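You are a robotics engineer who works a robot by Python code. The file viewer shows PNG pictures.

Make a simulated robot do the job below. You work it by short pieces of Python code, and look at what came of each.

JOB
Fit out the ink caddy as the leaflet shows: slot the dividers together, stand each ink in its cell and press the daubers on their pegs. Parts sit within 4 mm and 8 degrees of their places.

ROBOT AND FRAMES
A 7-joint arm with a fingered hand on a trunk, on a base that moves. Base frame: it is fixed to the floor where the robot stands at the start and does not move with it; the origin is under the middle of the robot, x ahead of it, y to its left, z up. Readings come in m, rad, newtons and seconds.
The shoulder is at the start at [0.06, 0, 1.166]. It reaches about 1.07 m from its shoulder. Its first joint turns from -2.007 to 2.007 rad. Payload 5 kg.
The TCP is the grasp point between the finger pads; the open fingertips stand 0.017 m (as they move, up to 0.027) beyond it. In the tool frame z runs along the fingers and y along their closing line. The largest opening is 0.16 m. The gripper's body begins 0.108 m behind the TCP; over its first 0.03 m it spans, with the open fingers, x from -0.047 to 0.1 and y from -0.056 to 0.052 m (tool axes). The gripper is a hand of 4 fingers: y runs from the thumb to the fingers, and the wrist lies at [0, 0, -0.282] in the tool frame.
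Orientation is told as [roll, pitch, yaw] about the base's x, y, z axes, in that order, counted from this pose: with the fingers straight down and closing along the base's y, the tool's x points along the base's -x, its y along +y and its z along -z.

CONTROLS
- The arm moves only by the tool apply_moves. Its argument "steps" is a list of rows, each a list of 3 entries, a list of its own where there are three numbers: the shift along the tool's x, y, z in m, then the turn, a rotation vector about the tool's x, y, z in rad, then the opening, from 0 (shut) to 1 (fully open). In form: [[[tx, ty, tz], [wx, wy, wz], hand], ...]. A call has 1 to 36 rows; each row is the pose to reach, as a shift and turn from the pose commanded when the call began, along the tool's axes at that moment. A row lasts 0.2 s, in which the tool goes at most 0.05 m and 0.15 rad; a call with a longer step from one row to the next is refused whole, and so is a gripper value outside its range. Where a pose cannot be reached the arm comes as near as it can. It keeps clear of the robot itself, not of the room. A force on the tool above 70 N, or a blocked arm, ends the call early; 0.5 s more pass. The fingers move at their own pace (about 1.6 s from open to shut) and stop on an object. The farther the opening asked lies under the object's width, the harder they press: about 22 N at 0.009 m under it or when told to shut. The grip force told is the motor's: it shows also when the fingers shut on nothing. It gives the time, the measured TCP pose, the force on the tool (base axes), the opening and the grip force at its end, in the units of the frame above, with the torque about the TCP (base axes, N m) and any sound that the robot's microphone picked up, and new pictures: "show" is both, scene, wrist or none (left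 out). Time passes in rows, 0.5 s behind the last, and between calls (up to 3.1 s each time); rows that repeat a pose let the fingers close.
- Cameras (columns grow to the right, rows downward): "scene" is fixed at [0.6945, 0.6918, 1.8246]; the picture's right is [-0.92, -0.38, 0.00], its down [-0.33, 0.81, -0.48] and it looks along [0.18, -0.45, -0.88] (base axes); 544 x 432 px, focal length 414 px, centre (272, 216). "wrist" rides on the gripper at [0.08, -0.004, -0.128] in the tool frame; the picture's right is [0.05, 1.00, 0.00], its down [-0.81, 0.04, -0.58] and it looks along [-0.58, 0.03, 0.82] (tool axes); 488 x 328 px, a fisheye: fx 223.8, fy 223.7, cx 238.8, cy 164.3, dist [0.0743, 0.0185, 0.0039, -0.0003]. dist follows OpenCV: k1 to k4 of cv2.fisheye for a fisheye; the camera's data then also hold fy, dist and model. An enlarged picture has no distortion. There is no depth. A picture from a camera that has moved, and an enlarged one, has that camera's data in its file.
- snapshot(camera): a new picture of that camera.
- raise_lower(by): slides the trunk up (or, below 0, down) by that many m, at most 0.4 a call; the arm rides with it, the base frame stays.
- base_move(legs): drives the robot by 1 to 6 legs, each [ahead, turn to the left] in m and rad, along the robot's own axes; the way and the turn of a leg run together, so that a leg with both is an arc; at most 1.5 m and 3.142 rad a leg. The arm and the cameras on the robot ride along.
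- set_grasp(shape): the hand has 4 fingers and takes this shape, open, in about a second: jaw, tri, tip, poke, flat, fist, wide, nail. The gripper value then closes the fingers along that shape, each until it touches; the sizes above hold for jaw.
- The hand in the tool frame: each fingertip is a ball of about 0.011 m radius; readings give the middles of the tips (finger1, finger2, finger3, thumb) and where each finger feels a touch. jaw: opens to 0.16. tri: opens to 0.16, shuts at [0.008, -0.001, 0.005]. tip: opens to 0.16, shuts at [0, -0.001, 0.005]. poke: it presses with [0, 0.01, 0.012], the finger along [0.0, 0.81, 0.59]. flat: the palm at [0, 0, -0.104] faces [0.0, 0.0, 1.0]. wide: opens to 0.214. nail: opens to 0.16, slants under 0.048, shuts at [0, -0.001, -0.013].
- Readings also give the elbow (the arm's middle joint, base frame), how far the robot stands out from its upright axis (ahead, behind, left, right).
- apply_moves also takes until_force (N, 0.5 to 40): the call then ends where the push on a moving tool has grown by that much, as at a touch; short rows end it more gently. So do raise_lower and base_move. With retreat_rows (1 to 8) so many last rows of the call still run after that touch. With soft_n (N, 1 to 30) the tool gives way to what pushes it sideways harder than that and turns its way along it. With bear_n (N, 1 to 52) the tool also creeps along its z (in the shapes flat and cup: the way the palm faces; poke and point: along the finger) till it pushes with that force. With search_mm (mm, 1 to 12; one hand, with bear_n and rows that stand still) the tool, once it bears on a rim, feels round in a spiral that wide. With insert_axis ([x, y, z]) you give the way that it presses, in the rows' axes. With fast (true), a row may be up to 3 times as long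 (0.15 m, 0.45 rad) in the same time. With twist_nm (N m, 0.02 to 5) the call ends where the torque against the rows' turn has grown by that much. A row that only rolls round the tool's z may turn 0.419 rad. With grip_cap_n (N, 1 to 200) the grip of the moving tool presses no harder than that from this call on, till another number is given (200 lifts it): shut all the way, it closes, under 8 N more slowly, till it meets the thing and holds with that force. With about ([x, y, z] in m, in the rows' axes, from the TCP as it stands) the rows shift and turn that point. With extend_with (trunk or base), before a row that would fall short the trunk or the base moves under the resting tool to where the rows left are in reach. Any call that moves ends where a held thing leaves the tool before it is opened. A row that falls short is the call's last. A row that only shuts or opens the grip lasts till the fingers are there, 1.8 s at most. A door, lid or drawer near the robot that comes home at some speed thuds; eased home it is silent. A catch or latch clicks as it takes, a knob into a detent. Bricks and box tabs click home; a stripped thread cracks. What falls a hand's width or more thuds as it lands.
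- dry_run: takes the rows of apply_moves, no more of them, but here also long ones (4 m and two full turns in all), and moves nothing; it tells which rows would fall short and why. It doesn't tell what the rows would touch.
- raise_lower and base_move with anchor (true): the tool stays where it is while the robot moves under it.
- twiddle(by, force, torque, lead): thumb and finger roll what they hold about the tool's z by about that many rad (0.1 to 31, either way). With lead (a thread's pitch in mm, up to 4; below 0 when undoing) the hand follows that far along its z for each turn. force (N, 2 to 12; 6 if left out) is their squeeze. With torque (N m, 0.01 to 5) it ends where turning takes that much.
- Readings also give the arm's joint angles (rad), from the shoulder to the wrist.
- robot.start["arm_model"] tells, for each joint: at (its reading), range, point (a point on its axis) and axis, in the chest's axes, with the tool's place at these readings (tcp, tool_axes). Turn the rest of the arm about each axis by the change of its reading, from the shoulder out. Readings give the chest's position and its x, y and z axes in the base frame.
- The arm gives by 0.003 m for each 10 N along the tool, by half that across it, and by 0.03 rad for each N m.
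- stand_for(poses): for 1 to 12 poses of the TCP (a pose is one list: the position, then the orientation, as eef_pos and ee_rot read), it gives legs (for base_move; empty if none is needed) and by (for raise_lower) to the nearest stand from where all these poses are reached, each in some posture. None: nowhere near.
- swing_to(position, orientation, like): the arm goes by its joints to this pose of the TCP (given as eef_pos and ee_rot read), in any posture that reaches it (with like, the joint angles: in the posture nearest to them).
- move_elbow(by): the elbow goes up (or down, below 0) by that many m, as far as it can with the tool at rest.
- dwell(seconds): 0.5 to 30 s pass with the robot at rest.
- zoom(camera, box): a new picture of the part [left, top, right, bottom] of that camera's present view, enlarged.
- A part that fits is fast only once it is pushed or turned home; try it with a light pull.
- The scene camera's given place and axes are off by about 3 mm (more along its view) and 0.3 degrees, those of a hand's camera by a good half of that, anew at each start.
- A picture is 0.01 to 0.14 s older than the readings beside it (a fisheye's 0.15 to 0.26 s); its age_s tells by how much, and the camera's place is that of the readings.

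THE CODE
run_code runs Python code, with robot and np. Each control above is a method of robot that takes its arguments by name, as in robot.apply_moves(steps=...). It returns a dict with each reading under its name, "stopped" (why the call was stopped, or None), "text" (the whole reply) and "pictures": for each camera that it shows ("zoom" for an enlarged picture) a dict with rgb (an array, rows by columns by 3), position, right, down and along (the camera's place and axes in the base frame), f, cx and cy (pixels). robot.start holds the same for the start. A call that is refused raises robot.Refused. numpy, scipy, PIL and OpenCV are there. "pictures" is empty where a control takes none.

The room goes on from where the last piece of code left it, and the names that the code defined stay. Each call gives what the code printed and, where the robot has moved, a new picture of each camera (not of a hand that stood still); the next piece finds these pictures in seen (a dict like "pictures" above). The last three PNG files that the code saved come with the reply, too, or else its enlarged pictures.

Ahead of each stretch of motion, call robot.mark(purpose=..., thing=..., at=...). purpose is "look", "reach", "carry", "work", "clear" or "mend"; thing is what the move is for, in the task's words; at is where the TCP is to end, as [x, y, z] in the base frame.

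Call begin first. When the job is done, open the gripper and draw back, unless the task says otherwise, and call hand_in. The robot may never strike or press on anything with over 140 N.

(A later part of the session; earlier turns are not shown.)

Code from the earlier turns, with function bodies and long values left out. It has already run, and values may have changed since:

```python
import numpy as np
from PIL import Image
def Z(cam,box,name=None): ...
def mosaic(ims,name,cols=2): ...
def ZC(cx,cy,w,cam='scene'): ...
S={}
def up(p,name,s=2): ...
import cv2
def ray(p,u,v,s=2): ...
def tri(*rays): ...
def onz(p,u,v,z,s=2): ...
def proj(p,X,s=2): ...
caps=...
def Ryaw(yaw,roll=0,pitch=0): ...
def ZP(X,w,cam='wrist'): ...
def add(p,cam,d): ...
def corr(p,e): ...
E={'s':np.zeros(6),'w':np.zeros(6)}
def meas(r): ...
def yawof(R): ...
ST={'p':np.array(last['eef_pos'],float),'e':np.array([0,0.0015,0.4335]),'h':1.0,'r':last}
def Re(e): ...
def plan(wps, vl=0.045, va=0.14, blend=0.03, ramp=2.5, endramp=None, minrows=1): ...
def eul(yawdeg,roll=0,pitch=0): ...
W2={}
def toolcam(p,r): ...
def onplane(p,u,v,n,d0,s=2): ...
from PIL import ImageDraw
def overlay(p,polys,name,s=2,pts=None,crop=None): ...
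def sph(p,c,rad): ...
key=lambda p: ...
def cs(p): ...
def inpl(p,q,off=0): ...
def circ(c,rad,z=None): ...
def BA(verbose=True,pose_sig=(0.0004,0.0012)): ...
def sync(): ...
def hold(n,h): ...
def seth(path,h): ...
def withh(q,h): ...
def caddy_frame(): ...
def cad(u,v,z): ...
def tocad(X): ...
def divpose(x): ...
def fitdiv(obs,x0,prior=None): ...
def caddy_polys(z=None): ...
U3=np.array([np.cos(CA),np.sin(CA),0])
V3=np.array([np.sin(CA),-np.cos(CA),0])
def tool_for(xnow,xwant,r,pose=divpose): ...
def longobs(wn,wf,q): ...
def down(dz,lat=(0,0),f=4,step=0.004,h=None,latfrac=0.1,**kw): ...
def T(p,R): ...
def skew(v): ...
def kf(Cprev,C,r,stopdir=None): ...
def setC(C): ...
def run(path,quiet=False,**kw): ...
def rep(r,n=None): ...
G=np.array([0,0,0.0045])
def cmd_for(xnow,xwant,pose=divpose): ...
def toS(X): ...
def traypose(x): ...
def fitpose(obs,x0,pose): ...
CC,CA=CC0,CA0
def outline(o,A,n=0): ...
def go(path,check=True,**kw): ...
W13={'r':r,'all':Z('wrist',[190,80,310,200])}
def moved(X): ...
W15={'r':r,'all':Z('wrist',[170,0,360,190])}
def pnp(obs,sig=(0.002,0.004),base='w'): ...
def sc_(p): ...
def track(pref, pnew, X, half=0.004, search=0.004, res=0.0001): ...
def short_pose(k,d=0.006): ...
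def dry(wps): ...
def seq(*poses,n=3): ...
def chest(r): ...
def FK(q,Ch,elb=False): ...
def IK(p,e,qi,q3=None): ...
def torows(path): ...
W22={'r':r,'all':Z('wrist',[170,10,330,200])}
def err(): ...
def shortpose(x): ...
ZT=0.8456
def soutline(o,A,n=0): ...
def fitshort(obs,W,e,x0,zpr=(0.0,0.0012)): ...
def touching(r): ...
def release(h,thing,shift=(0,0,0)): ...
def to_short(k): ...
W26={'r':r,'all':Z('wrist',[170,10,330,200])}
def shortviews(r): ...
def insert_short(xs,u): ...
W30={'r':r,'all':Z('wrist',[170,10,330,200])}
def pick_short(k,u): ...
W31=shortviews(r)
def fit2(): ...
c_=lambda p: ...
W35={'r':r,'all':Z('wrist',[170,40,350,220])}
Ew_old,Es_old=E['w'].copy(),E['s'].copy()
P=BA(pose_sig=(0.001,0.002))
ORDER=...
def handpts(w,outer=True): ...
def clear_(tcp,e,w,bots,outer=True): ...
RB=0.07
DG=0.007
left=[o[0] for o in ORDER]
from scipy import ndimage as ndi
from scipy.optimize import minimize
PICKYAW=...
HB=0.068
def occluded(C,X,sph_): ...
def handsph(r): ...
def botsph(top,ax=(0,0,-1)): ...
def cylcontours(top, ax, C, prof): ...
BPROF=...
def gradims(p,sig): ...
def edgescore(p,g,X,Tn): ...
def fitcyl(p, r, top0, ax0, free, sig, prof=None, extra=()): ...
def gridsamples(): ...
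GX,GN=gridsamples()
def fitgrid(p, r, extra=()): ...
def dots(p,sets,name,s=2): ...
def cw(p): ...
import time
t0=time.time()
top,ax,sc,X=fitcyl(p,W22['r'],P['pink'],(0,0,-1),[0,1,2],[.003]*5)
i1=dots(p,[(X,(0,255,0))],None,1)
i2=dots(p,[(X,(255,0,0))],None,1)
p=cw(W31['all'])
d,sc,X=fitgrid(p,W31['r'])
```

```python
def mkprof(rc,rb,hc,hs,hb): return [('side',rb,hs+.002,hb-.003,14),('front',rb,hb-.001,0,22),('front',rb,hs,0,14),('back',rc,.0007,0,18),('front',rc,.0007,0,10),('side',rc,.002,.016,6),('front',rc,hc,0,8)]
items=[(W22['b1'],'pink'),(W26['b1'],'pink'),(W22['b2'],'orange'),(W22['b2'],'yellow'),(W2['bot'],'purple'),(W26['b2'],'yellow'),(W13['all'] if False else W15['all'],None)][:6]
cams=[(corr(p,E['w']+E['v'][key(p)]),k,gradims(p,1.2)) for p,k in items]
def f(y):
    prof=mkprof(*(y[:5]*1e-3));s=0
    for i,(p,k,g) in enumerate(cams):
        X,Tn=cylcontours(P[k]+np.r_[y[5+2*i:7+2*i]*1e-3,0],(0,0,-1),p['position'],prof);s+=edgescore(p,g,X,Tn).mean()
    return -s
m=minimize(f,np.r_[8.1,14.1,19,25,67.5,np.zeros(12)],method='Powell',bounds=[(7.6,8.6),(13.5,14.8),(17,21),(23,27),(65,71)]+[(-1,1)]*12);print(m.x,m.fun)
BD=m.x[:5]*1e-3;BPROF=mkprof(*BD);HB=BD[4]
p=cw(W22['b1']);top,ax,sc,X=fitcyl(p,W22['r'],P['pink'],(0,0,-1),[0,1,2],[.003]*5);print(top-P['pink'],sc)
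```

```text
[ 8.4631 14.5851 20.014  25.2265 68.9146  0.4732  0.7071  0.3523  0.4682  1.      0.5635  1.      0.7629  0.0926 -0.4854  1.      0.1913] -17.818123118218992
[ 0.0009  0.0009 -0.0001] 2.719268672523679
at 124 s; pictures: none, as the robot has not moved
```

```python
LA=np.array([0.9588,0.2329,0.80]);LAB=np.array([0.523,0.852,0]);LM=np.array([0.852,-0.523,0])
TRAY={k:P[k].copy() for k in caps};PLACED={}
BODY=np.array([[0,0,-.135,.062],[0,0,-.19,.055],[0,0,-.25,.065],[0,0,-.29,.07],[.085,-.004,-.135,.028],[-.055,0,-.14,.025],[.03,.07,-.07,.018],[-.03,.07,-.07,.018],[0,-.048,-.085,.02],[0,.045,-.085,.02]])
def leafdist(X):
    a=(X-LA)@LAB;s=(X-LA)@LM;z=X[:,2]-.8
    dn=(z*.45-s*.893);da=np.maximum(-a,a-.414);dz=z-.28
    d=np.sqrt(np.maximum(dn,0)**2+np.maximum(da,0)**2+np.maximum(dz,0)**2)
    wall=((np.array([1.0488,-0.5312,0])-X)@np.array([.944,-.33,0]))
    return np.minimum(d,wall)
def pathclear(path,w,held=None,skip=(),outer=True):
    hp=np.vstack([handpts(w,outer),BODY]);m=[9,9]
    pts=[np.r_[ST['p'],ST['e'],0]]+list(path);pts=[a+(b-a)*s for a,b in zip(pts[:-1],pts[1:]) for s in(.33,.67,1)]
    bots=[v for k,v in list(TRAY.items())+list(PLACED.items()) if k not in skip]
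    for q in pts:
        R=Re(q[3:6]);X=q[:3]+hp[:,:3]@R.T;rad=hp[:,3]
        if held is not None:
            hx=q[:3]+R@G+np.outer(np.linspace(0,held[0],6),[0,0,-1]);X=np.vstack([X,hx]);rad=np.r_[rad,[held[1]]*6]
        m[0]=min(m[0],(leafdist(X)-rad).min())
        for b in bots:
            rho=np.hypot(*(X[:,:2]-b[:2]).T)
            for rr,top in((.0083,b[2]),(.0145,b[2]-.023)): m[1]=min(m[1],(np.hypot(np.maximum(rho-rr,0),np.maximum(X[:,2]-top,0))-rad).min())
    return np.round(np.array(m)*1e3,1)
VIA=np.array([0.865,0.23]);HOPEN=0.17;GB=np.array([0,0,0.0048])
def reach_bottle(name,rise=0.03):
    e=eul(PICKYAW[name],RB);tgt=TRAY[name]-[0,0,DG]-Re(e)@GB;hov=tgt+[0,0,DG+0.021]
    p0,e0,h0=ST['p'].copy(),ST['e'].copy(),ST['h']
    wps=[(np.r_[p0[:2],0.935],e0,h0),(np.r_[VIA,0.945],(e0+e)/2,h0),(np.r_[tgt[:2],0.94],e,h0),(hov,e,h0)]
    path=plan(wps,vl=0.045,va=0.14,blend=[0.03,0.15,0.03],ramp=4,endramp=4)
    for q in path: q[6]=h0 if (q[2]<p0[2]+rise and np.linalg.norm(q[:2]-p0[:2])<.05) else HOPEN
    cl=pathclear(path[2:],.013,skip=(name,)+tuple(k for k in PLACED),outer=True);print('rows',len(path),'clear leaflet/bottles',cl)
    if cl[0]<15: raise RuntimeError('path too near the leaflet')
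    robot.mark(purpose='reach',thing=name+' ink',at=tgt.tolist())
    r=go(path);print(r['joint angles'],r['chest position'])
    if touching(r): raise RuntimeError('touch')
    return r
def see_bottle(name):
    r=ST['r'];pic=Z('wrist',[178,55,298,175]);p=cw(pic)
    others=[botsph(v) for k,v in TRAY.items() if k!=name]
    top,ax,sc,X=fitcyl(p,r,TRAY[name],(0,0,-1),[0,1,2],[.004,.004,.002,1,1],extra=others)
    print(name,'seen - map',np.round((top-TRAY[name])*1e3,1),'score',round(sc,2))
    return top,sc,dots(p,[(X,(0,255,0))],None,1)
release(0.075,'short divider',shift=0.0005*U3)
r=reach_bottle('white')
top,sc,i1=see_bottle('white')
S['h36']=ZC(238,316,110);up(S['h36'],'b.png');Image.fromarray(i1).save('a.png')
```

```text
t=126.2 rows=3 pos=[0.8865, 0.5202, 0.846] rot=[0.143, -0.018, 2.943] err_mm=[ 0.8  0.3 -0.8] derot=[0.002 0.004 0.001] F=[0.1, -0.5, 0.4] T=[0.02, 0.0, -0.01] w=0.013 ff=0.0 stop=
   | mean force: [-0.25, 0.22, 0.16]
[[0.0307, 0.124, -0.0158], [-0.0005, 0.0159, 0.006], [-0.0302, 0.1231, -0.0135], [0.0003, -0.0171, 0.0043]]
rows 20 clear leaflet/bottles [79.8 25.6]
t=130.6 rows=20 pos=[0.9211, -0.0711, 0.8989] rot=[0.067, 0.0, 2.354] err_mm=[ 1.3  0.7 -1.8] derot=[-0.003  0.    -0.002] F=[0.2, 0.1, 0.6] T=[-0.01, -0.01, 0.01] w=0.0288 ff=0.0 stop=
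[1.398, 1.241, 0.913, 1.508, 2.32, -1.22, -0.136] [0.3095, 0.1429, 1.2829]
white seen - map [-2. -0.  1.] score 2.86
at 131 s; pictures: scene, wrist, b.png, a.png
```

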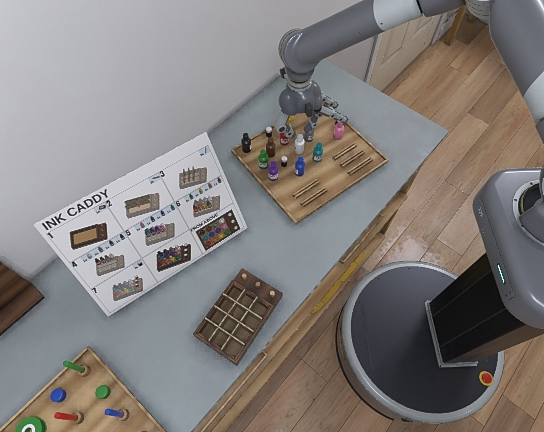

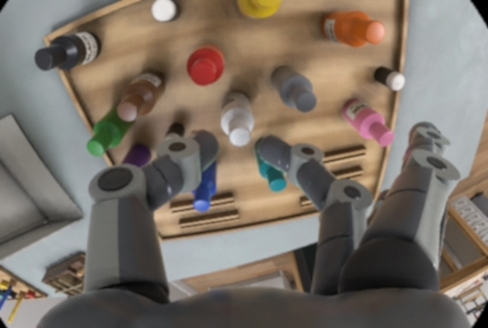

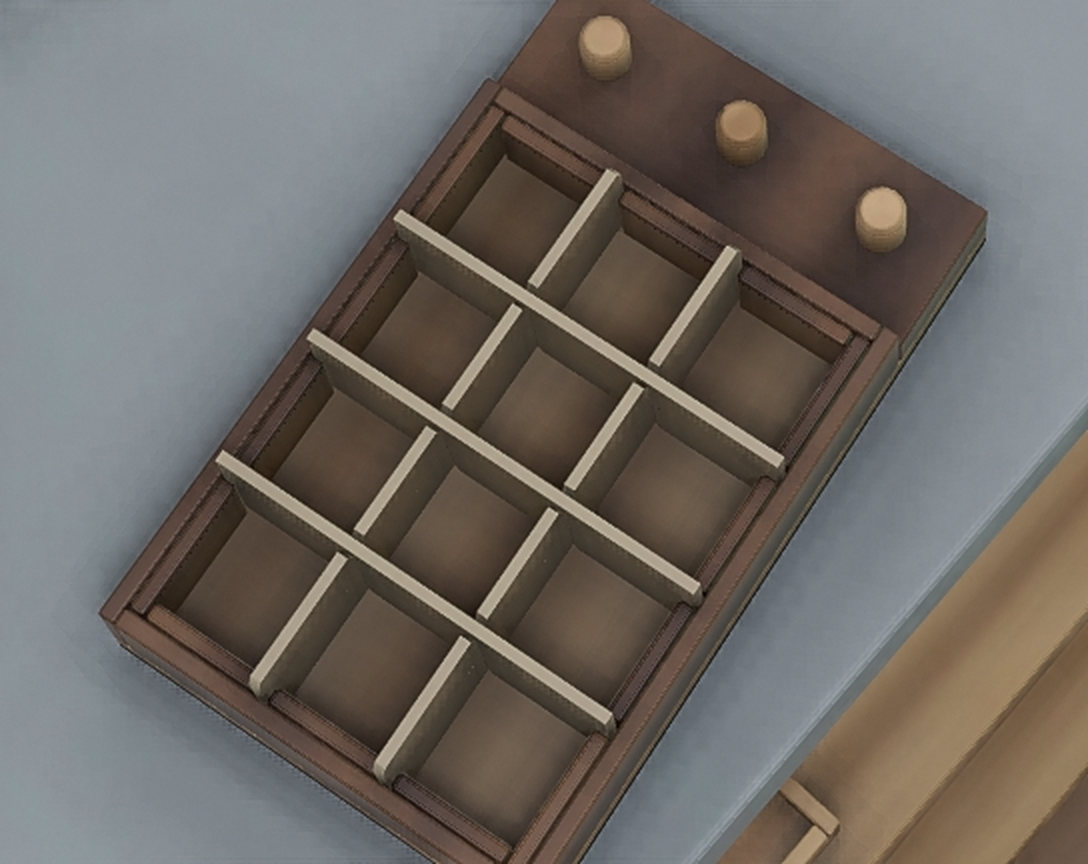

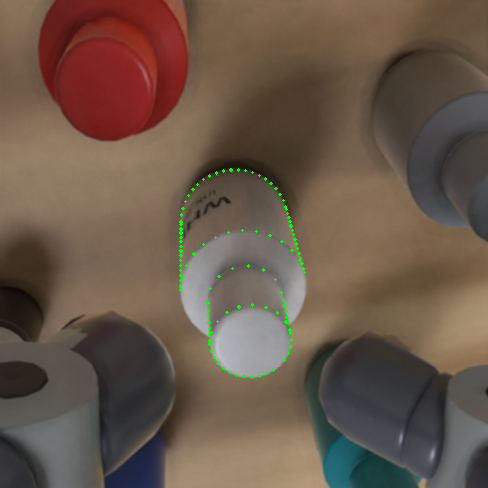

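```python
EP=eul(np.degrees(CA)-315,RB);CELL={n:(u,v) for n,u,v in ORDER};COFF=np.array([0.0,0.001]);ZF=0.8105
def grasp_bottle(name,top):
    e=ST['e'].copy();e[:2]=[RB,0];tgt=top-[0,0,DG]-Re(e)@GB-err()*0.6
    path=seth(plan([(tgt,e,HOPEN)],vl=0.008,ramp=1),HOPEN)
    r=go(path,until_force=4)
    if r['stopped'] or touching(r): raise RuntimeError('stopped on the way down')
    r=run(hold(2,0),grip_cap_n=12);print(r['fingertips'])
    if not(0.009<r['width']<0.02 and r['finger_force']>5): raise RuntimeError('no grip')
    return r
def carry_bottle(name,EP_=None):
    e=EP if EP_ is None else EP_
    u,v=CELL[name];hov=cad(u+COFF[0],v+COFF[1],ZT+0.007+HB-DG)-Re(e)@GB;p0,e0=ST['p'].copy(),ST['e'].copy()
    TRAY.pop(name,None)
    wps=[(np.r_[p0[:2],0.98],e0,0),(np.r_[VIA,0.98],(e0+e)/2,0),(np.r_[(hov-0.012*V3+0.004*U3)[:2],0.98],e,0),(hov+[0,0,0.022],e,0),(hov,e,0)]
    path=plan(wps,vl=0.04,va=0.12,blend=[0.035,0.15,0.025,0.01],ramp=4,endramp=5)
    cl=pathclear(path,.006,held=(HB-DG-.012,.0145));print('rows',len(path),'clear leaflet/bottles',cl)
    if cl[0]<15: raise RuntimeError('path too near the leaflet')
    robot.mark(purpose='carry',thing=name+' ink',at=(hov-[0,0,0.042]).tolist())
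    r=go(path);print(r['fingertips'],r['joint angles'])
    if not(0.009<r['width']<0.02): raise RuntimeError('lost')
    return r
HV={}
def see_held(name,fn='a.png'):
    r=ST['r'];t,R=meas(r);pa=Z('wrist',[140,20,340,220]);pb=Z('wrist',[183,60,293,170]);a,b=cw(pa),cw(pb)
    others=[botsph(v) for v in PLACED.values()]
    top0=t+R@GB+[0,0,DG]
    top,ax,sc,X=fitcyl(b,r,top0,(0,0,-1),[0,1,2,3,4],[.002,.002,.002,.004,.004],extra=others)
    d,sg,XG=fitgrid(a,r,extra=others+[botsph(top,ax)])
    bot=top+ax*HB;u,v=CELL[name];off=tocad(bot)-np.r_[u,v,ZT]-d;tl=tocad(top)-tocad(bot)
    print(name,'top in hand',np.round(R.T@(top-t)*1e3,1),'tilt uv mm',np.round(tl[:2]*1e3,1),'score',round(sc,2),'| grid',np.round(d*1e3,1),round(sg,2),'| bottom vs cell',np.round(off*1e3,1))
    HV.update(name=name,top=top,ax=ax,bot=bot,d=d,off=off,sc=sc,sg=sg,pa=pa,pb=pb,r=r)
    sq=[cad(u+d[0]+x,v+d[1]+y,ZT+d[2]) for s in np.linspace(-.0165,.0165,12) for x,y in((s,.0165),(s,-.0165),(.0165,s),(-.0165,s))]
    mosaic([dots(a,[(XG,(255,0,0))],None,1),dots(b,[(X,(0,255,0)),(sq,(255,255,0))],None,1)],fn)
grasp_bottle('white',top);carry_bottle('white');see_held('white')
```

```text
t=132.0 rows=4 pos=[0.9181, -0.0737, 0.874] rot=[0.067, 0.0, 2.354] err_mm=[ 0.6 -1.5  0. ] derot=[-0.003  0.    -0.003] F=[-0.1, -0.2, -0.3] T=[0.02, 0.01, 0.02] w=0.0288 ff=0.1 stop=
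t=133.7 rows=2 pos=[0.918, -0.0737, 0.8743] rot=[0.067, 0.0, 2.354] err_mm=[ 0.3 -1.2  0.3] derot=[-0.003 -0.    -0.004] F=[-0.5, 0.5, 0.7] T=[-0.03, -0.02, 0.01] w=0.0144 ff=11.7 stop=
   | mean force: [0.05, -0.19, 0.16]
   | touch: [-, [-0.0008, 0.0081, 0.0046], -, [0.0005, -0.0092, 0.004]]
[[0.0302, 0.1083, -0.0016], [0.0001, 0.0151, 0.0048], [-0.0301, 0.1089, -0.0012], [0.0001, -0.0198, 0.0035]]
rows 21 clear leaflet/bottles [107.1  17.5]
t=138.4 rows=21 pos=[0.9056, 0.4262, 0.9187] rot=[0.069, -0.002, 2.173] err_mm=[ 0.4  1.8 -0.6] derot=[-0.001 -0.002 -0.001] F=[1.1, 0.3, -0.2] T=[0.0, -0.03, -0.04] w=0.0143 ff=11.8 stop=
   | touch: [-, [0.0, 0.0072, 0.0049], -, [0.0001, -0.0093, 0.004]]
[[0.0299, 0.0951, 0.0041], [0.0001, 0.0151, 0.0048], [-0.0296, 0.0942, 0.0045], [0.0001, -0.0198, 0.0035]] [0.539, 1.175, 0.859, 1.499, 2.487, -1.197, 0.775]
white top in hand [ 1.  -1.3 -1. ] tilt uv mm [1.2 0.3] score 4.25 | grid [1.3 1.4 1.1] 0.56 | bottom vs cell [-0.1  1.3  4. ]
at 138 s; pictures: scene, wrist, a.png
```

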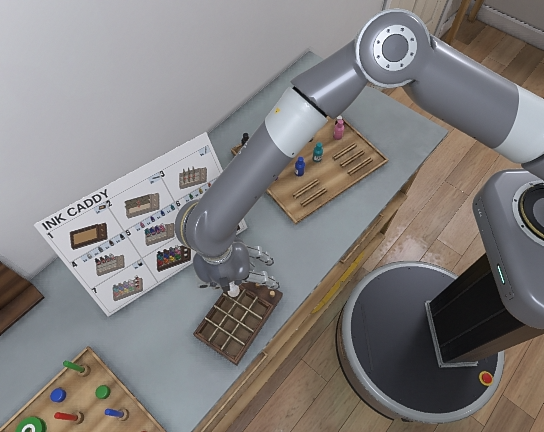

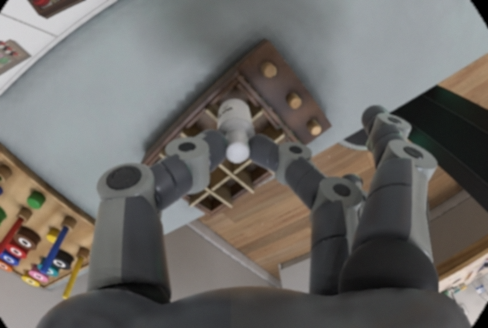

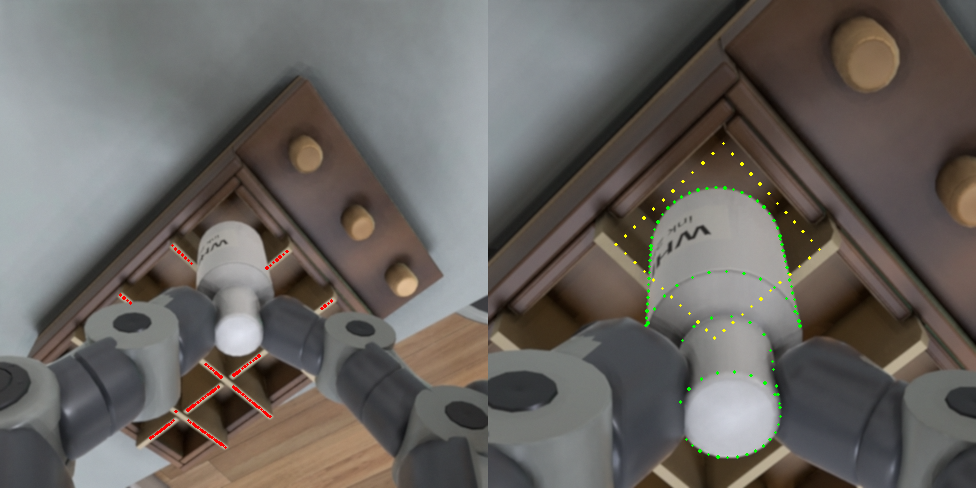

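```python
import re,ast
def touches(r):
    for l in r['text'].split('\n'):
        if l.startswith('touch'): return [np.array(ast.literal_eval(x)) for x in re.findall(r'\[[-0-9., e]+\]',l)]
    return []
def set_bottle(hrel=0.145,shift=0.0007):
    name,off=HV['name'],HV['off'];tl=tocad(HV['top'])-tocad(HV['bot'])
    if np.hypot(*off[:2])>.006 or np.hypot(*tl[:2])>.008: raise RuntimeError('odd fit')
    lat=-(off[:2]+0.15*tl[:2]);L=lat[0]*U3+lat[1]*V3+0.3*err()*[1,1,0];p0=ST['p'].copy();e=ST['e'].copy()
    dz=off[2]+ZT-ZF;z0=ST['r']['eef_pos'][2]
    first=np.r_[p0+L-[0,0,max(0,off[2]-0.003)],e,0]
    n=int(np.ceil((dz+0.005)/0.005));path=[first]+[np.r_[first[:3]-[0,0,(dz+0.005-max(0,off[2]-0.003))*(i+1)/n],e,0] for i in range(n)]
    r=go(path,until_force=4);went=z0-r['eef_pos'][2];print('went',round(went,4),'of',round(dz,4))
    if abs(went-dz)>0.0045: raise RuntimeError('not on the floor')
    robot.mark(purpose='clear',thing=name+' ink',at=(ST['p']+[0,0,0.05]).tolist())
    q=np.r_[ST['p']+Re(ST['e'])[:,1]*[1,1,0]*shift,ST['e'],hrel];r=run([q,q,q]);print(r['fingertips'][1],r['fingertips'][3])
    u,v=CELL[name];PLACED[name]=cad(u,v,ZF+HB)
    pads=[t for t in touches(r) if abs(t[1])<0.016]
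    if len(pads)>0: raise RuntimeError('a pad still touches')
def fetch(name):
    reach_bottle(name);top,sc,i1=see_bottle(name);Image.fromarray(i1).save('c.png')
    S['last']=ZC(238,314,110);Image.fromarray(S['last']['rgb']).save('b.png')
    if sc<1.5 or np.abs(top-TRAY[name]).max()>0.0045: raise RuntimeError('check the fit')
    import os;os.remove('c.png')
    grasp_bottle(name,top);carry_bottle(name);see_held(name)
_rep=rep
def rep(r,n=None):
    print(f"t={r['time']} n={n} pos={r['eef_pos']} err={np.round((np.array(r['eef_pos'])-ST['p'])*1e3,1)} F={r['force']} w={r['width']} ff={r['finger_force']} {'STOP '+r['stopped'][:40] if r['stopped'] else ''}")
    known=('time','eef_pos','ee_rot','force','ft_torque','width','finger_force','shape','fingertips','joint angles','elbow','trunk travel','robot x','stands out','chest','joints allow','stopped in','mean force')
    for l in r['text'].split('\n'):
        if not l.startswith(known): print('   |',l)
COFF=np.array([0.0005,0.0005])
set_bottle();fetch('grey')
```

```text
t=141.2 n=10 pos=[0.9054, 0.4265, 0.8784] err=[1.3 1.2 0. ] F=[-0.6, 0.0, 1.8] w=0.014 ff=12.1 STOP stopped in row 10: the force on the tool
   | touch: [-, [0.0008, 0.0084, 0.0053], -, [0.0001, -0.0093, 0.0034]]
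went 0.0403 of 0.0391
t=142.9 n=3 pos=[0.9043, 0.4258, 0.8788] err=[0.6 0.7 0.4] F=[-1.0, -0.1, -0.8] w=0.0221 ff=0.0 
[0.0003, 0.0225, 0.0057] [0.0003, -0.024, 0.004]
rows 18 clear leaflet/bottles [81.  28.6]
t=147.0 n=18 pos=[0.9059, -0.1289, 0.9001] err=[-1.3 -1.1 -0.7] F=[0.5, 0.1, 0.3] w=0.0259 ff=0.1 
[1.388, 1.182, 0.745, 1.405, 2.566, -1.159, 0.56] [0.3087, 0.1422, 1.2824]
grey seen - map [ 0.5  2.4 -2.2] score 2.23
t=148.7 n=5 pos=[0.9054, -0.1251, 0.8716] err=[-2.9 -0.4  0.8] F=[-0.2, -0.2, 0.2] w=0.0259 ff=0.0 
t=150.4 n=2 pos=[0.9057, -0.1252, 0.8711] err=[-2.  -0.4  0. ] F=[0.2, -0.2, 0.3] w=0.013 ff=11.9 
   | touch: [-, [0.0004, 0.0092, 0.0054], -, [0.0021, -0.0085, 0.0049]]
[[0.03, 0.1057, -0.0006], [-0.0002, 0.0158, 0.0063], [-0.0308, 0.1035, 0.0023], [-0.0006, -0.0186, 0.0034]]
rows 23 clear leaflet/bottles [101.6   9.1]
t=155.4 n=23 pos=[0.9109, 0.4611, 0.9168] err=[-0.4  0.7 -2.5] F=[-0.4, 0.0, -0.1] w=0.0129 ff=12.4 
   | touch: [-, [0.0009, 0.0084, 0.0049], -, [0.001, -0.0087, 0.0045]]
[[0.0295, 0.095, 0.0043], [-0.0002, 0.0158, 0.0063], [-0.0305, 0.1024, 0.0022], [0.0005, -0.0167, 0.004]] [0.473, 1.223, 0.887, 1.41, 2.485, -1.258, 0.819]
grey top in hand [ 1.5  1.2 -6.1] tilt uv mm [-0.1 -1.2] score 3.01 | grid [-0.3  2.1  0.3] 0.51 | bottom vs cell [ 0.1 -0.2  8.1]
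at 155 s; pictures: scene, wrist, b.png, a.png
```

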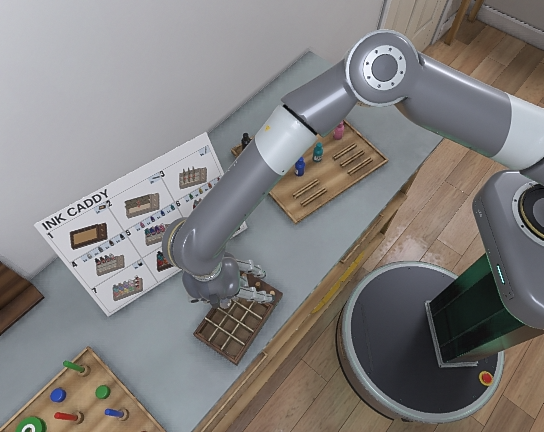

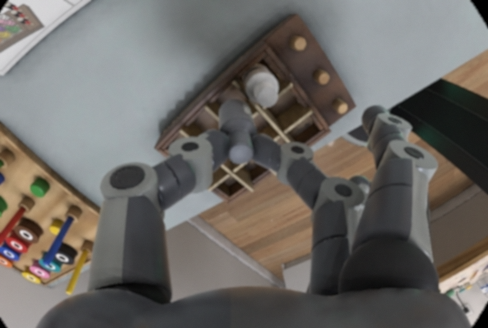

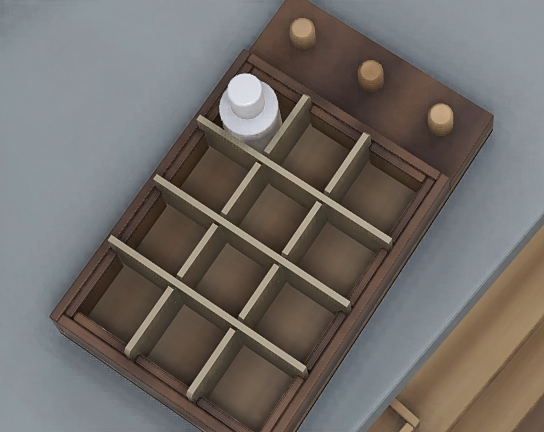

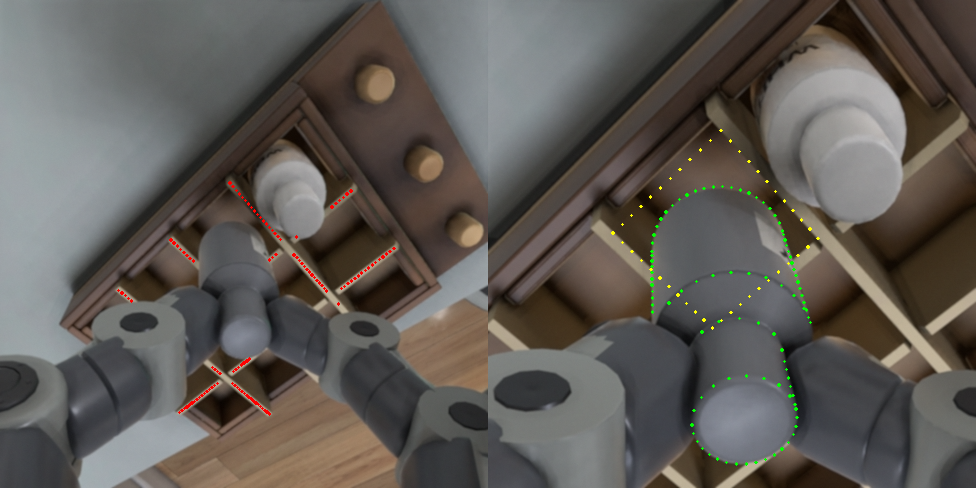

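```python
GR={'z':P['grey'][2]-0.8711}
def see_bottle(name):
    r=ST['r'];pic=Z('wrist',[178,55,298,175]);p=cw(pic)
    others=[botsph(v) for k,v in TRAY.items() if k!=name]
    top,ax,sc,X=fitcyl(p,r,TRAY[name],(0,0,-1),[0,1,2],[.004,.004,.0004,1,1],extra=others)
    print(name,'seen - map',np.round((top-TRAY[name])*1e3,1),'score',round(sc,2))
    return top,sc,dots(p,[(X,(0,255,0))],None,1)
def grasp_bottle(name,top):
    e=ST['e'].copy();e[:2]=[RB,0];top=np.r_[top[:2],TRAY[name][2]];tgt=top-[0,0,DG]-Re(e)@GB-err()*0.5
    path=seth(plan([(tgt,e,HOPEN)],vl=0.008,ramp=1),HOPEN)
    r=go(path,until_force=4)
    if r['stopped'] or touching(r): raise RuntimeError('stopped on the way down')
    r=run(hold(2,0),grip_cap_n=12);GR['z']=top[2]-r['eef_pos'][2]
    if not(0.009<r['width']<0.02 and r['finger_force']>5): raise RuntimeError('no grip')
    return r
def see_held(name,fn='a.png'):
    r=ST['r'];t,R=meas(r);pa=Z('wrist',[140,20,340,220]);pb=Z('wrist',[183,60,293,170]);a,b=cw(pa),cw(pb)
    others=[botsph(v) for v in PLACED.values()]
    g=t+R@GB;top0=np.r_[g[:2],t[2]+GR['z']]
    top,ax,sc,X=fitcyl(b,r,top0,(0,0,-1),[0,1,2,3,4],[.002,.002,.0005,.004,.004],extra=others)
    d,sg,XG=fitgrid(a,r,extra=others+[botsph(top,ax)])
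    bot=top+ax*HB;u,v=CELL[name];off=tocad(bot)-np.r_[u,v,ZT]-d;tl=tocad(top)-tocad(bot)
    print(name,'top in hand',np.round(R.T@(top-t)*1e3,1),'grasp z',round(GR['z']*1e3,1),'tilt uv mm',np.round(tl[:2]*1e3,1),'score',round(sc,2),'| grid',np.round(d*1e3,1),round(sg,2),'| bottom vs cell',np.round(off*1e3,1))
    HV.update(name=name,top=top,ax=ax,bot=bot,d=d,off=off,sc=sc,sg=sg,pa=pa,pb=pb,r=r)
    sq=[cad(u+d[0]+x,v+d[1]+y,ZT+d[2]) for s in np.linspace(-.0165,.0165,12) for x,y in((s,.0165),(s,-.0165),(.0165,s),(-.0165,s))]
    mosaic([dots(a,[(XG,(255,0,0))],None,1),dots(b,[(X,(0,255,0)),(sq,(255,255,0))],None,1)],fn)
see_held('grey')
set_bottle();fetch('brown')
```

```text
grey top in hand [ 0.4  1.2 -4.2] grasp z 3.9 tilt uv mm [ 0.1 -1.6] score 2.88 | grid [-0.3  2.1  0.4] 0.5 | bottom vs cell [ 0.6 -0.6  6.2]
t=158.4 n=11 pos=[0.9123, 0.459, 0.8731] err=[ 0.4 -0.9  0. ] F=[-0.1, 0.1, 2.2] w=0.0129 ff=12.0 STOP stopped in row 11: the force on the tool
   | touch: [-, [0.0012, 0.0096, 0.0049], -, [0.0009, -0.0077, 0.0041]]
went 0.0437 of 0.0413
t=160.1 n=3 pos=[0.9108, 0.4587, 0.8735] err=[-0.6 -0.7  0.4] F=[0.0, 0.3, 0.6] w=0.0222 ff=0.0 
[0.0005, 0.0211, 0.0061] [-0.0003, -0.024, 0.0041]
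rows 17 clear leaflet/bottles [54.4 27.7]
t=163.9 n=17 pos=[0.9947, -0.0252, 0.9014] err=[-0.1  1.9  0.8] F=[0.0, 0.1, -0.6] w=0.0263 ff=0.1 
[1.169, 1.302, 0.855, 1.218, 2.503, -1.318, 0.209] [0.3092, 0.1433, 1.2842]
brown seen - map [ 0.5  1.2 -0.2] score 2.35
t=165.6 n=4 pos=[0.9954, -0.0254, 0.8724] err=[0.  1.4 0.1] F=[-0.3, 0.2, 0.1] w=0.0263 ff=0.1 
t=167.3 n=2 pos=[0.9956, -0.0253, 0.872] err=[ 0.2  1.3 -0.3] F=[-0.3, -0.3, 0.0] w=0.0126 ff=11.8 
   | touch: [-, [0.0005, 0.0077, 0.0066], -, [-0.0002, -0.0081, 0.0037]]
rows 22 clear leaflet/bottles [70.9  9.1]
t=172.2 n=22 pos=[0.9186, 0.4949, 0.9185] err=[ 0.8 -0.9 -0.8] F=[0.0, 0.5, -0.5] w=0.0126 ff=12.3 
   | touch: [-, [0.0, 0.008, 0.0058], -, [0.0001, -0.0092, 0.0041]]
[[0.0296, 0.0932, 0.0049], [-0.0004, 0.0142, 0.0061], [-0.0292, 0.0937, 0.0041], [0.0002, -0.0194, 0.0041]] [0.386, 1.246, 0.864, 1.302, 2.545, -1.293, 0.812]
brown top in hand [-0.1 -0.7 -2.7] grasp z 2.8 tilt uv mm [-3.3  3.7] score 2.83 | grid [ 1.   1.1 -0.5] 0.48 | bottom vs cell [ 3.  -2.6  7.4]
at 172 s; pictures: scene, wrist, b.png, a.png
```

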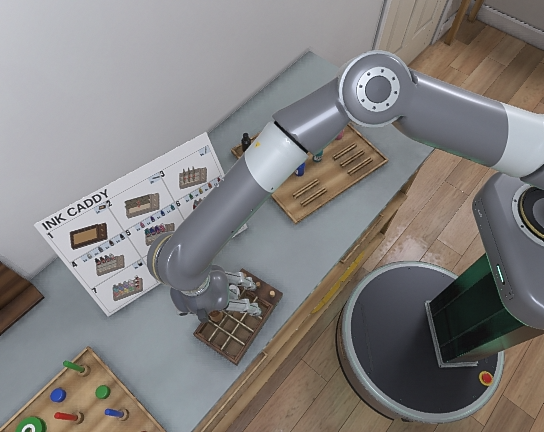

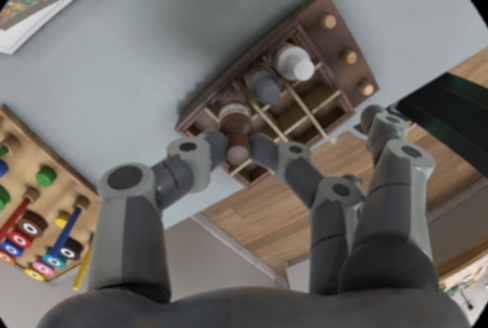

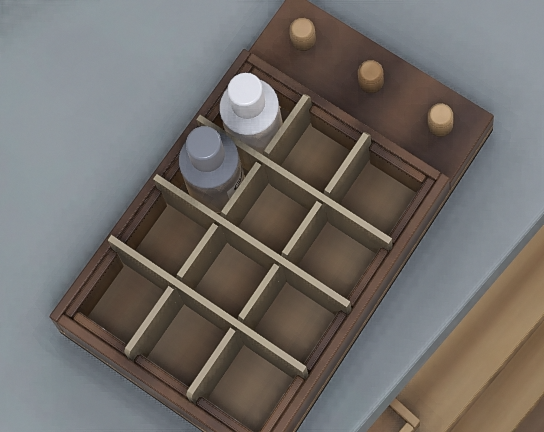

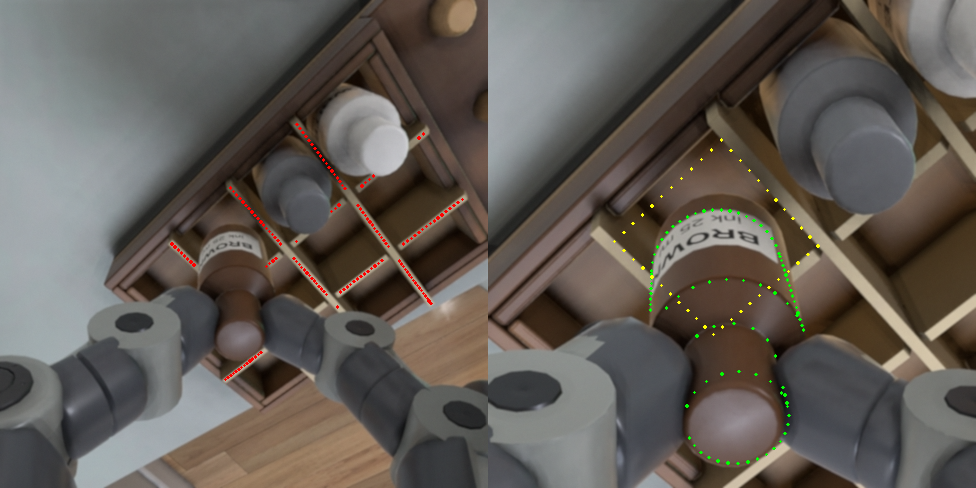

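```python
def edgescore(p,g,X,Tn):
    uv=proj(p,X,1)-.5;t=proj(p,X+Tn*1e-4,1)-.5-uv;t/=np.linalg.norm(t,axis=1)[:,None];co=[uv[:,1],uv[:,0]];s=0
    for gx,gy in g: s=s+(ndi.map_coordinates(gx,co,order=1)*t[:,1]-ndi.map_coordinates(gy,co,order=1)*t[:,0])**2
    s=np.sqrt(s);return 3*s/(s+2.0)
import types
src_fit=dict(tilt=.0025)
def see_held(name,fn='a.png',tilt=.0025):
    r=ST['r'];t,R=meas(r);pa=Z('wrist',[140,20,340,220]);pb=Z('wrist',[183,60,293,170]);a,b=cw(pa),cw(pb)
    others=[botsph(v) for v in PLACED.values()]
    g=t+R@GB;top0=np.r_[g[:2],t[2]+GR['z']]
    top,ax,sc,X=fitcyl(b,r,top0,(0,0,-1),[0,1,2,3,4],[.002,.002,.0006,tilt,tilt],extra=others)
    d,sg,XG=fitgrid(a,r,extra=others+[botsph(top,ax)])
    bot=top+ax*HB;u,v=CELL[name];off=tocad(bot)-np.r_[u,v,ZT]-d;tl=tocad(top)-tocad(bot)
    print(name,'top in hand',np.round(R.T@(top-t)*1e3,1),'grasp z',round(GR['z']*1e3,1),'tilt uv mm',np.round(tl[:2]*1e3,1),'score',round(sc,2),'| grid',np.round(d*1e3,1),round(sg,2),'| bottom vs cell',np.round(off*1e3,1))
    HV.update(name=name,top=top,ax=ax,bot=bot,d=d,off=off,sc=sc,sg=sg,pa=pa,pb=pb,r=r)
    sq=[cad(u+d[0]+x,v+d[1]+y,ZT+d[2]) for s in np.linspace(-.0165,.0165,12) for x,y in((s,.0165),(s,-.0165),(.0165,s),(-.0165,s))]
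    mosaic([dots(a,[(XG,(255,0,0))],None,1),dots(b,[(X,(0,255,0)),(sq,(255,255,0))],None,1)],fn)
see_held('brown')
```

```text
brown top in hand [-1.2  0.1 -2.9] grasp z 2.8 tilt uv mm [-3.4  1.9] score 2.09 | grid [ 1.   1.1 -0.6] 0.48 | bottom vs cell [ 3.3 -2.1  7.6]
at 172 s; pictures: a.png
```

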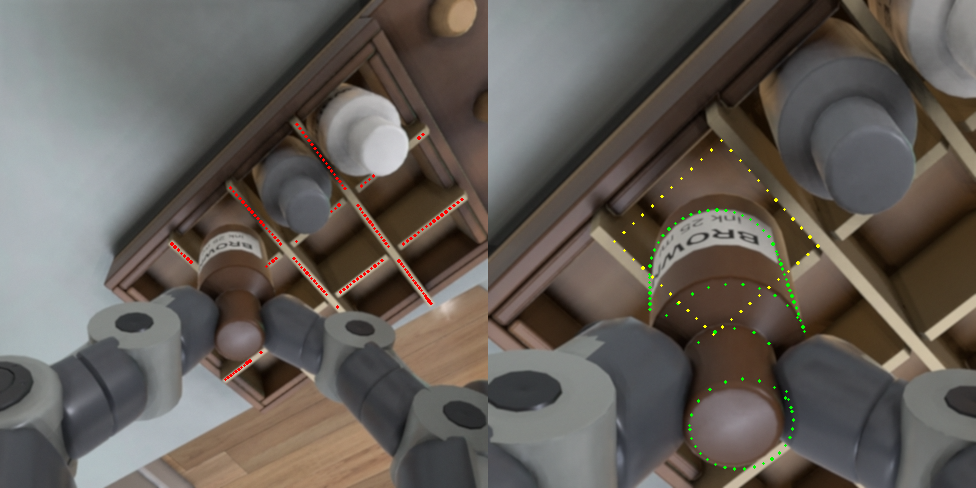

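```python
def onside(p,uv,top,rad):
    o,d=ray(p,*uv);a=d[:2]@d[:2];w=o[:2]-top[:2];b=2*w@d[:2];c=w@w-rad**2;t=(-b-np.sqrt(b*b-4*a*c))/(2*a);return top[2]-(o+t*d)[2]
p=corr(W30['b2'],E['w']+E['v'][key(W30['b2'])]);print([round(onside(p,q,P['grey'],BD[1]),4) for q in[(600,130),(560,177)]])
p=corr(W26['b2'],E['w']+E['v'][key(W26['b2'])]);print([round(onside(p,q,P['yellow'],BD[1]),4) for q in[(470,215),(410,276)]],[round(onside(p,q,P['grey'],BD[1]),4) for q in[(800,135),(770,190)]])
p=corr(W2['bot'],E['w']+E['v'][key(W2['bot'])]);print([round(onside(p,q,P['purple'],BD[1]),4) for q in[(95,295),(145,327)]])
```

```text
[np.float64(0.0569), np.float64(0.0409)]
[np.float64(0.0581), np.float64(0.0393)] [np.float64(0.0579), np.float64(0.0391)]
[np.float64(0.0581), np.float64(0.0401)]
at 172 s; pictures: none, as the robot has not moved
```

```python
BPROF=mkprof(*BD)+[('front',BD[1],.0583,0,16),('front',BD[1],.0393,0,16)]
see_held('brown')
```

```text
brown top in hand [-0.1 -0.9 -2.9] grasp z 2.8 tilt uv mm [-0.2  1.2] score 2.37 | grid [ 1.   1.1 -0.6] 0.48 | bottom vs cell [0.  0.  7.4]
at 172 s; pictures: a.png
```

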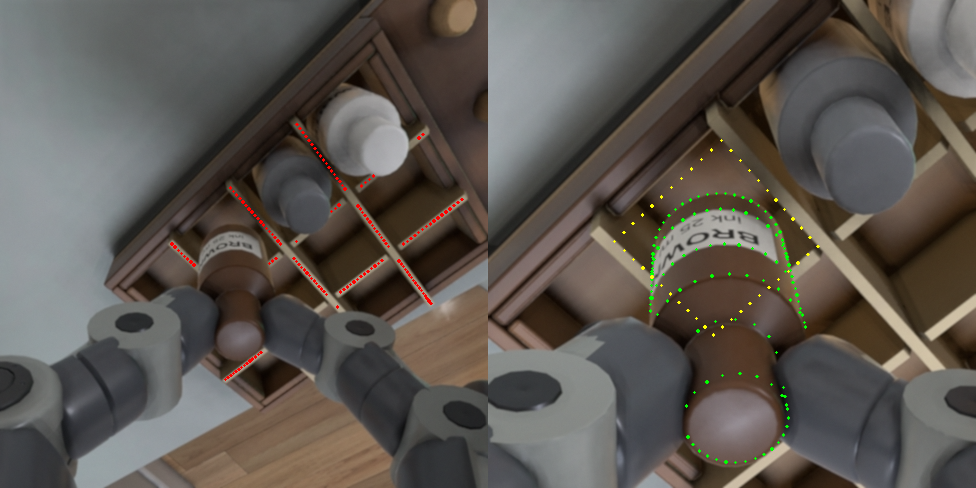

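```python
def fetch(name):
    reach_bottle(name);top,sc,i1=see_bottle(name)
    S['last']=ZC(238,314,110);Image.fromarray(S['last']['rgb']).save('b.png')
    if sc<1.3 or np.abs(top-TRAY[name]).max()>0.004:
        Image.fromarray(i1).save('c.png');raise RuntimeError('check the fit')
    grasp_bottle(name,top);carry_bottle(name);see_held(name)
set_bottle();fetch('black')
```

```text
t=175.1 n=11 pos=[0.9174, 0.4944, 0.8753] err=[-0.6 -1.1  0. ] F=[-0.9, -0.1, 1.7] w=0.0126 ff=11.9 STOP stopped in row 11: the force on the tool
   | touch: [-, [-0.0004, 0.0076, 0.0059], -, [-0.0004, -0.009, 0.0041]]
went 0.0432 of 0.0425
t=176.8 n=3 pos=[0.9175, 0.4945, 0.8749] err=[ 0.2 -0.5 -0.4] F=[0.4, -0.2, 0.5] w=0.0246 ff=0.0 
[0.0001, 0.0215, 0.0061] [-0.0001, -0.0246, 0.0035]
rows 18 clear leaflet/bottles [34.5 40.9]
t=181.0 n=18 pos=[1.0697, -0.0146, 0.8998] err=[ 0.6  0.2 -0.9] F=[-0.1, 0.5, -0.2] w=0.0292 ff=0.1 
[1.056, 1.459, 1.021, 0.918, 2.377, -1.477, -0.763] [0.3091, 0.1421, 1.2773]
black seen - map [-1.2 -0.  -0. ] score 2.05
t=182.5 n=4 pos=[1.0676, -0.0145, 0.8719] err=[-0.   0.3 -1.1] F=[0.0, 0.7, -0.3] w=0.0292 ff=0.1 
t=184.2 n=2 pos=[1.0676, -0.0148, 0.8721] err=[-0.  -0.  -0.6] F=[-0.1, 0.7, 1.0] w=0.0142 ff=12.1 
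   | touch: [-, [0.0014, 0.0083, 0.0052], -, [0.0003, -0.0086, 0.0036]]
rows 23 clear leaflet/bottles [42.9  9.1]
t=189.2 n=23 pos=[0.9254, 0.5325, 0.9185] err=[ 1.   1.3 -0.8] F=[0.4, -0.4, 0.0] w=0.0141 ff=11.6 
   | touch: [-, [0.001, 0.0077, 0.0052], -, [0.0003, -0.0092, 0.0044]]
[[0.0299, 0.0953, 0.0056], [0.0, 0.0154, 0.0058], [-0.03, 0.0944, 0.0053], [-0.0002, -0.0177, 0.0025]] [0.311, 1.297, 0.892, 1.175, 2.566, -1.372, 0.831]
black top in hand [-0.6 -0.5 -3. ] grasp z 2.8 tilt uv mm [ 0.7 -1.1] score 2.07 | grid [ 1.2  2.3 -1.7] 0.49 | bottom vs cell [1.2 0.4 8.7]
at 189 s; pictures: scene, wrist, b.png, a.png
```

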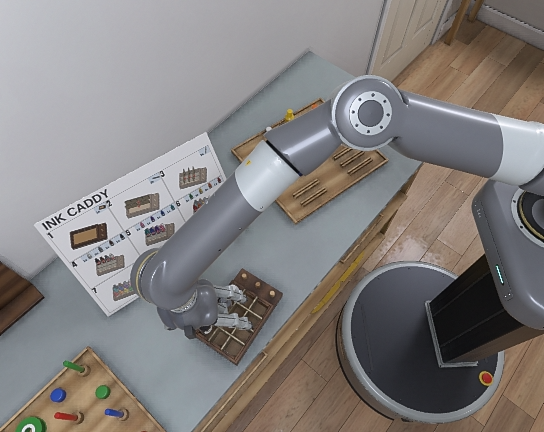

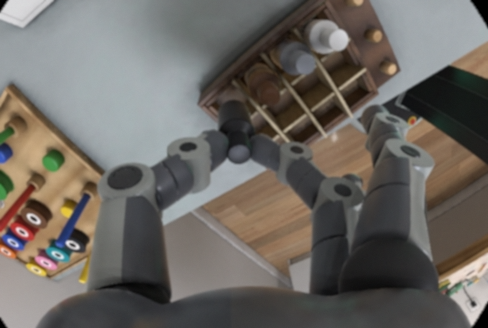

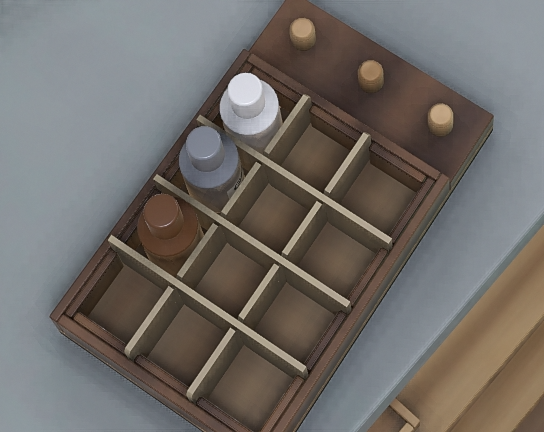

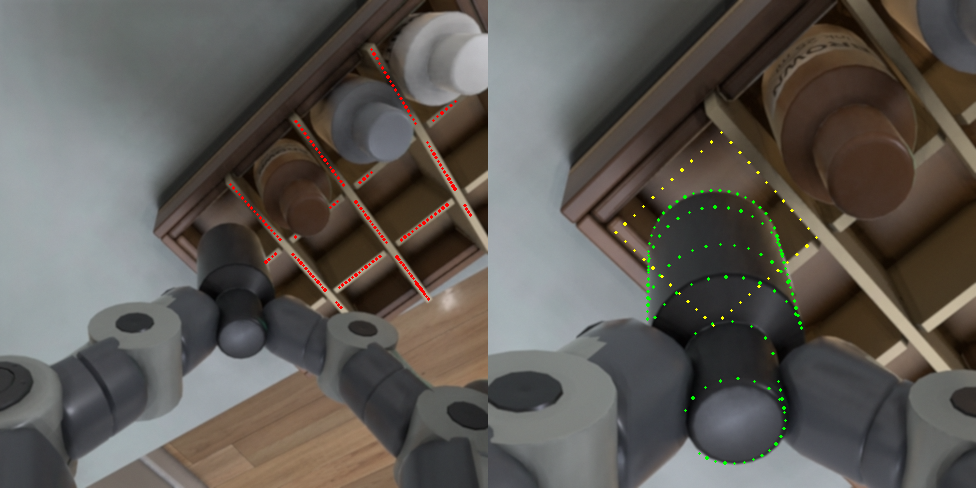

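```python
set_bottle();DG=0.006;COFF=np.array([0.0003,0.0008]);fetch('pink')
```

```text
t=192.2 n=11 pos=[0.9241, 0.5317, 0.8746] err=[-0.2  1.3  0. ] F=[0.4, 0.8, 1.3] w=0.0141 ff=11.9 STOP stopped in row 11: the force on the tool
   | touch: [-, [0.0011, 0.0078, 0.0044], -, [0.0005, -0.0094, 0.0043]]
went 0.0439 of 0.0438
t=193.9 n=3 pos=[0.9241, 0.5307, 0.8764] err=[0.4 0.5 1.8] F=[0.5, -0.3, -0.1] w=0.024 ff=0.1 
[0.0003, 0.022, 0.0063] [0.0002, -0.0241, 0.0044]
rows 21 clear leaflet/bottles [92.1 47. ]
t=198.5 n=21 pos=[0.8276, -0.1732, 0.9015] err=[ 1.6 -2.9  0.9] F=[0.7, 1.3, -0.6] w=0.0274 ff=0.1 
[1.562, 1.096, 0.731, 1.597, 2.506, -1.052, 0.445] [0.3092, 0.1424, 1.2796]
pink seen - map [-0.1 -0.8 -0. ] score 2.18
t=200.1 n=4 pos=[0.8266, -0.1699, 0.8742] err=[ 1.3 -0.   0.8] F=[-0.4, 0.5, 0.4] w=0.0274 ff=0.1 
t=201.8 n=2 pos=[0.8267, -0.17, 0.8739] err=[ 1.2 -0.1  0.3] F=[-0.1, 0.6, 0.9] w=0.0133 ff=11.8 
   | touch: [-, [0.0003, 0.0073, 0.0063], -, [-0.0007, -0.0091, 0.0036]]
rows 23 clear leaflet/bottles [117.1   7.9]
t=203.7 n=23 pos=[0.8281, -0.1057, 0.9804] err=[-3.9  0.4  0.4] F=[-2.1, -1.6, 0.2] w=0.0 ff=2.5 STOP stopped in row 8: the held thing left th
   | heard: thud
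[[0.0302, 0.1223, -0.0131], [-0.0002, 0.0088, 0.0064], [-0.0301, 0.1243, -0.0141], [-0.0003, -0.013, 0.0036]] [1.552, 0.911, 0.824, 1.763, 2.595, -1.1, 0.51]
Traceback (most recent call last):
  File "code90", line 2, in <module>
    set_bottle();DG=0.006;COFF=np.array([0.0003,0.0008]);fetch('pink')
                                                         ~~~~~^^^^^^^^
  File "code89", line 7, in fetch
    grasp_bottle(name,top);carry_bottle(name);see_held(name)
                           ~~~~~~~~~~~~^^^^^^
  File "code83", line 21, in carry_bottle
    if not(0.009<r['width']<0.02): raise RuntimeError('lost')
                                   ^^^^^^^^^^^^^^^^^^^^^^^^^^
RuntimeError: lost
at 204 s; pictures: scene, wrist, b.png
```

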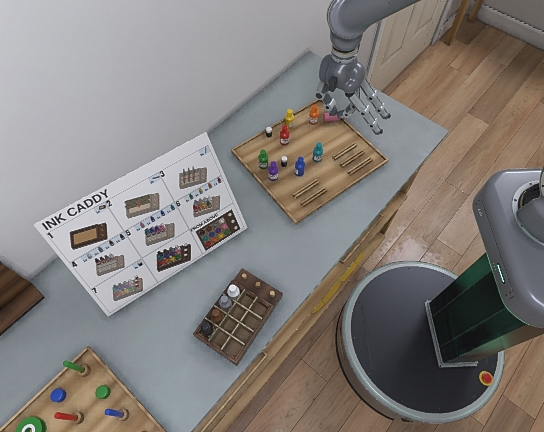

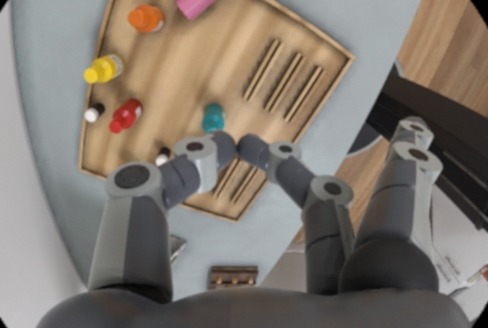

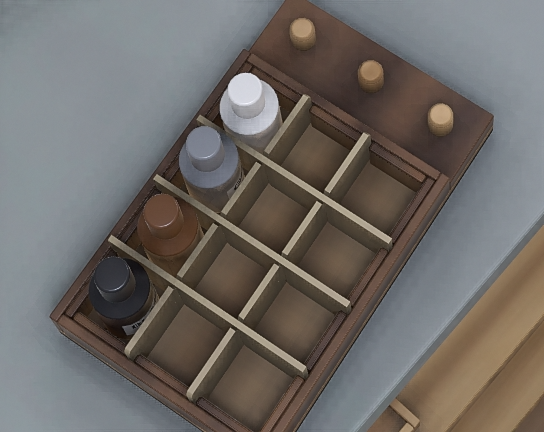

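```python
import inspect
s=robot.snapshot(camera='scene')['pictures']['scene']
up(s,'s.png')
zz=ZC(325,120,90)
w=robot.snapshot(camera='wrist')['pictures']['wrist']
up(w,'w.png')
from PIL import Image
Image.fromarray(zz['rgb']).resize((zz['rgb'].shape[1]*2,zz['rgb'].shape[0]*2),Image.LANCZOS).save('z.png')
```

```text
at 204 s; pictures: s.png, w.png, z.png
```

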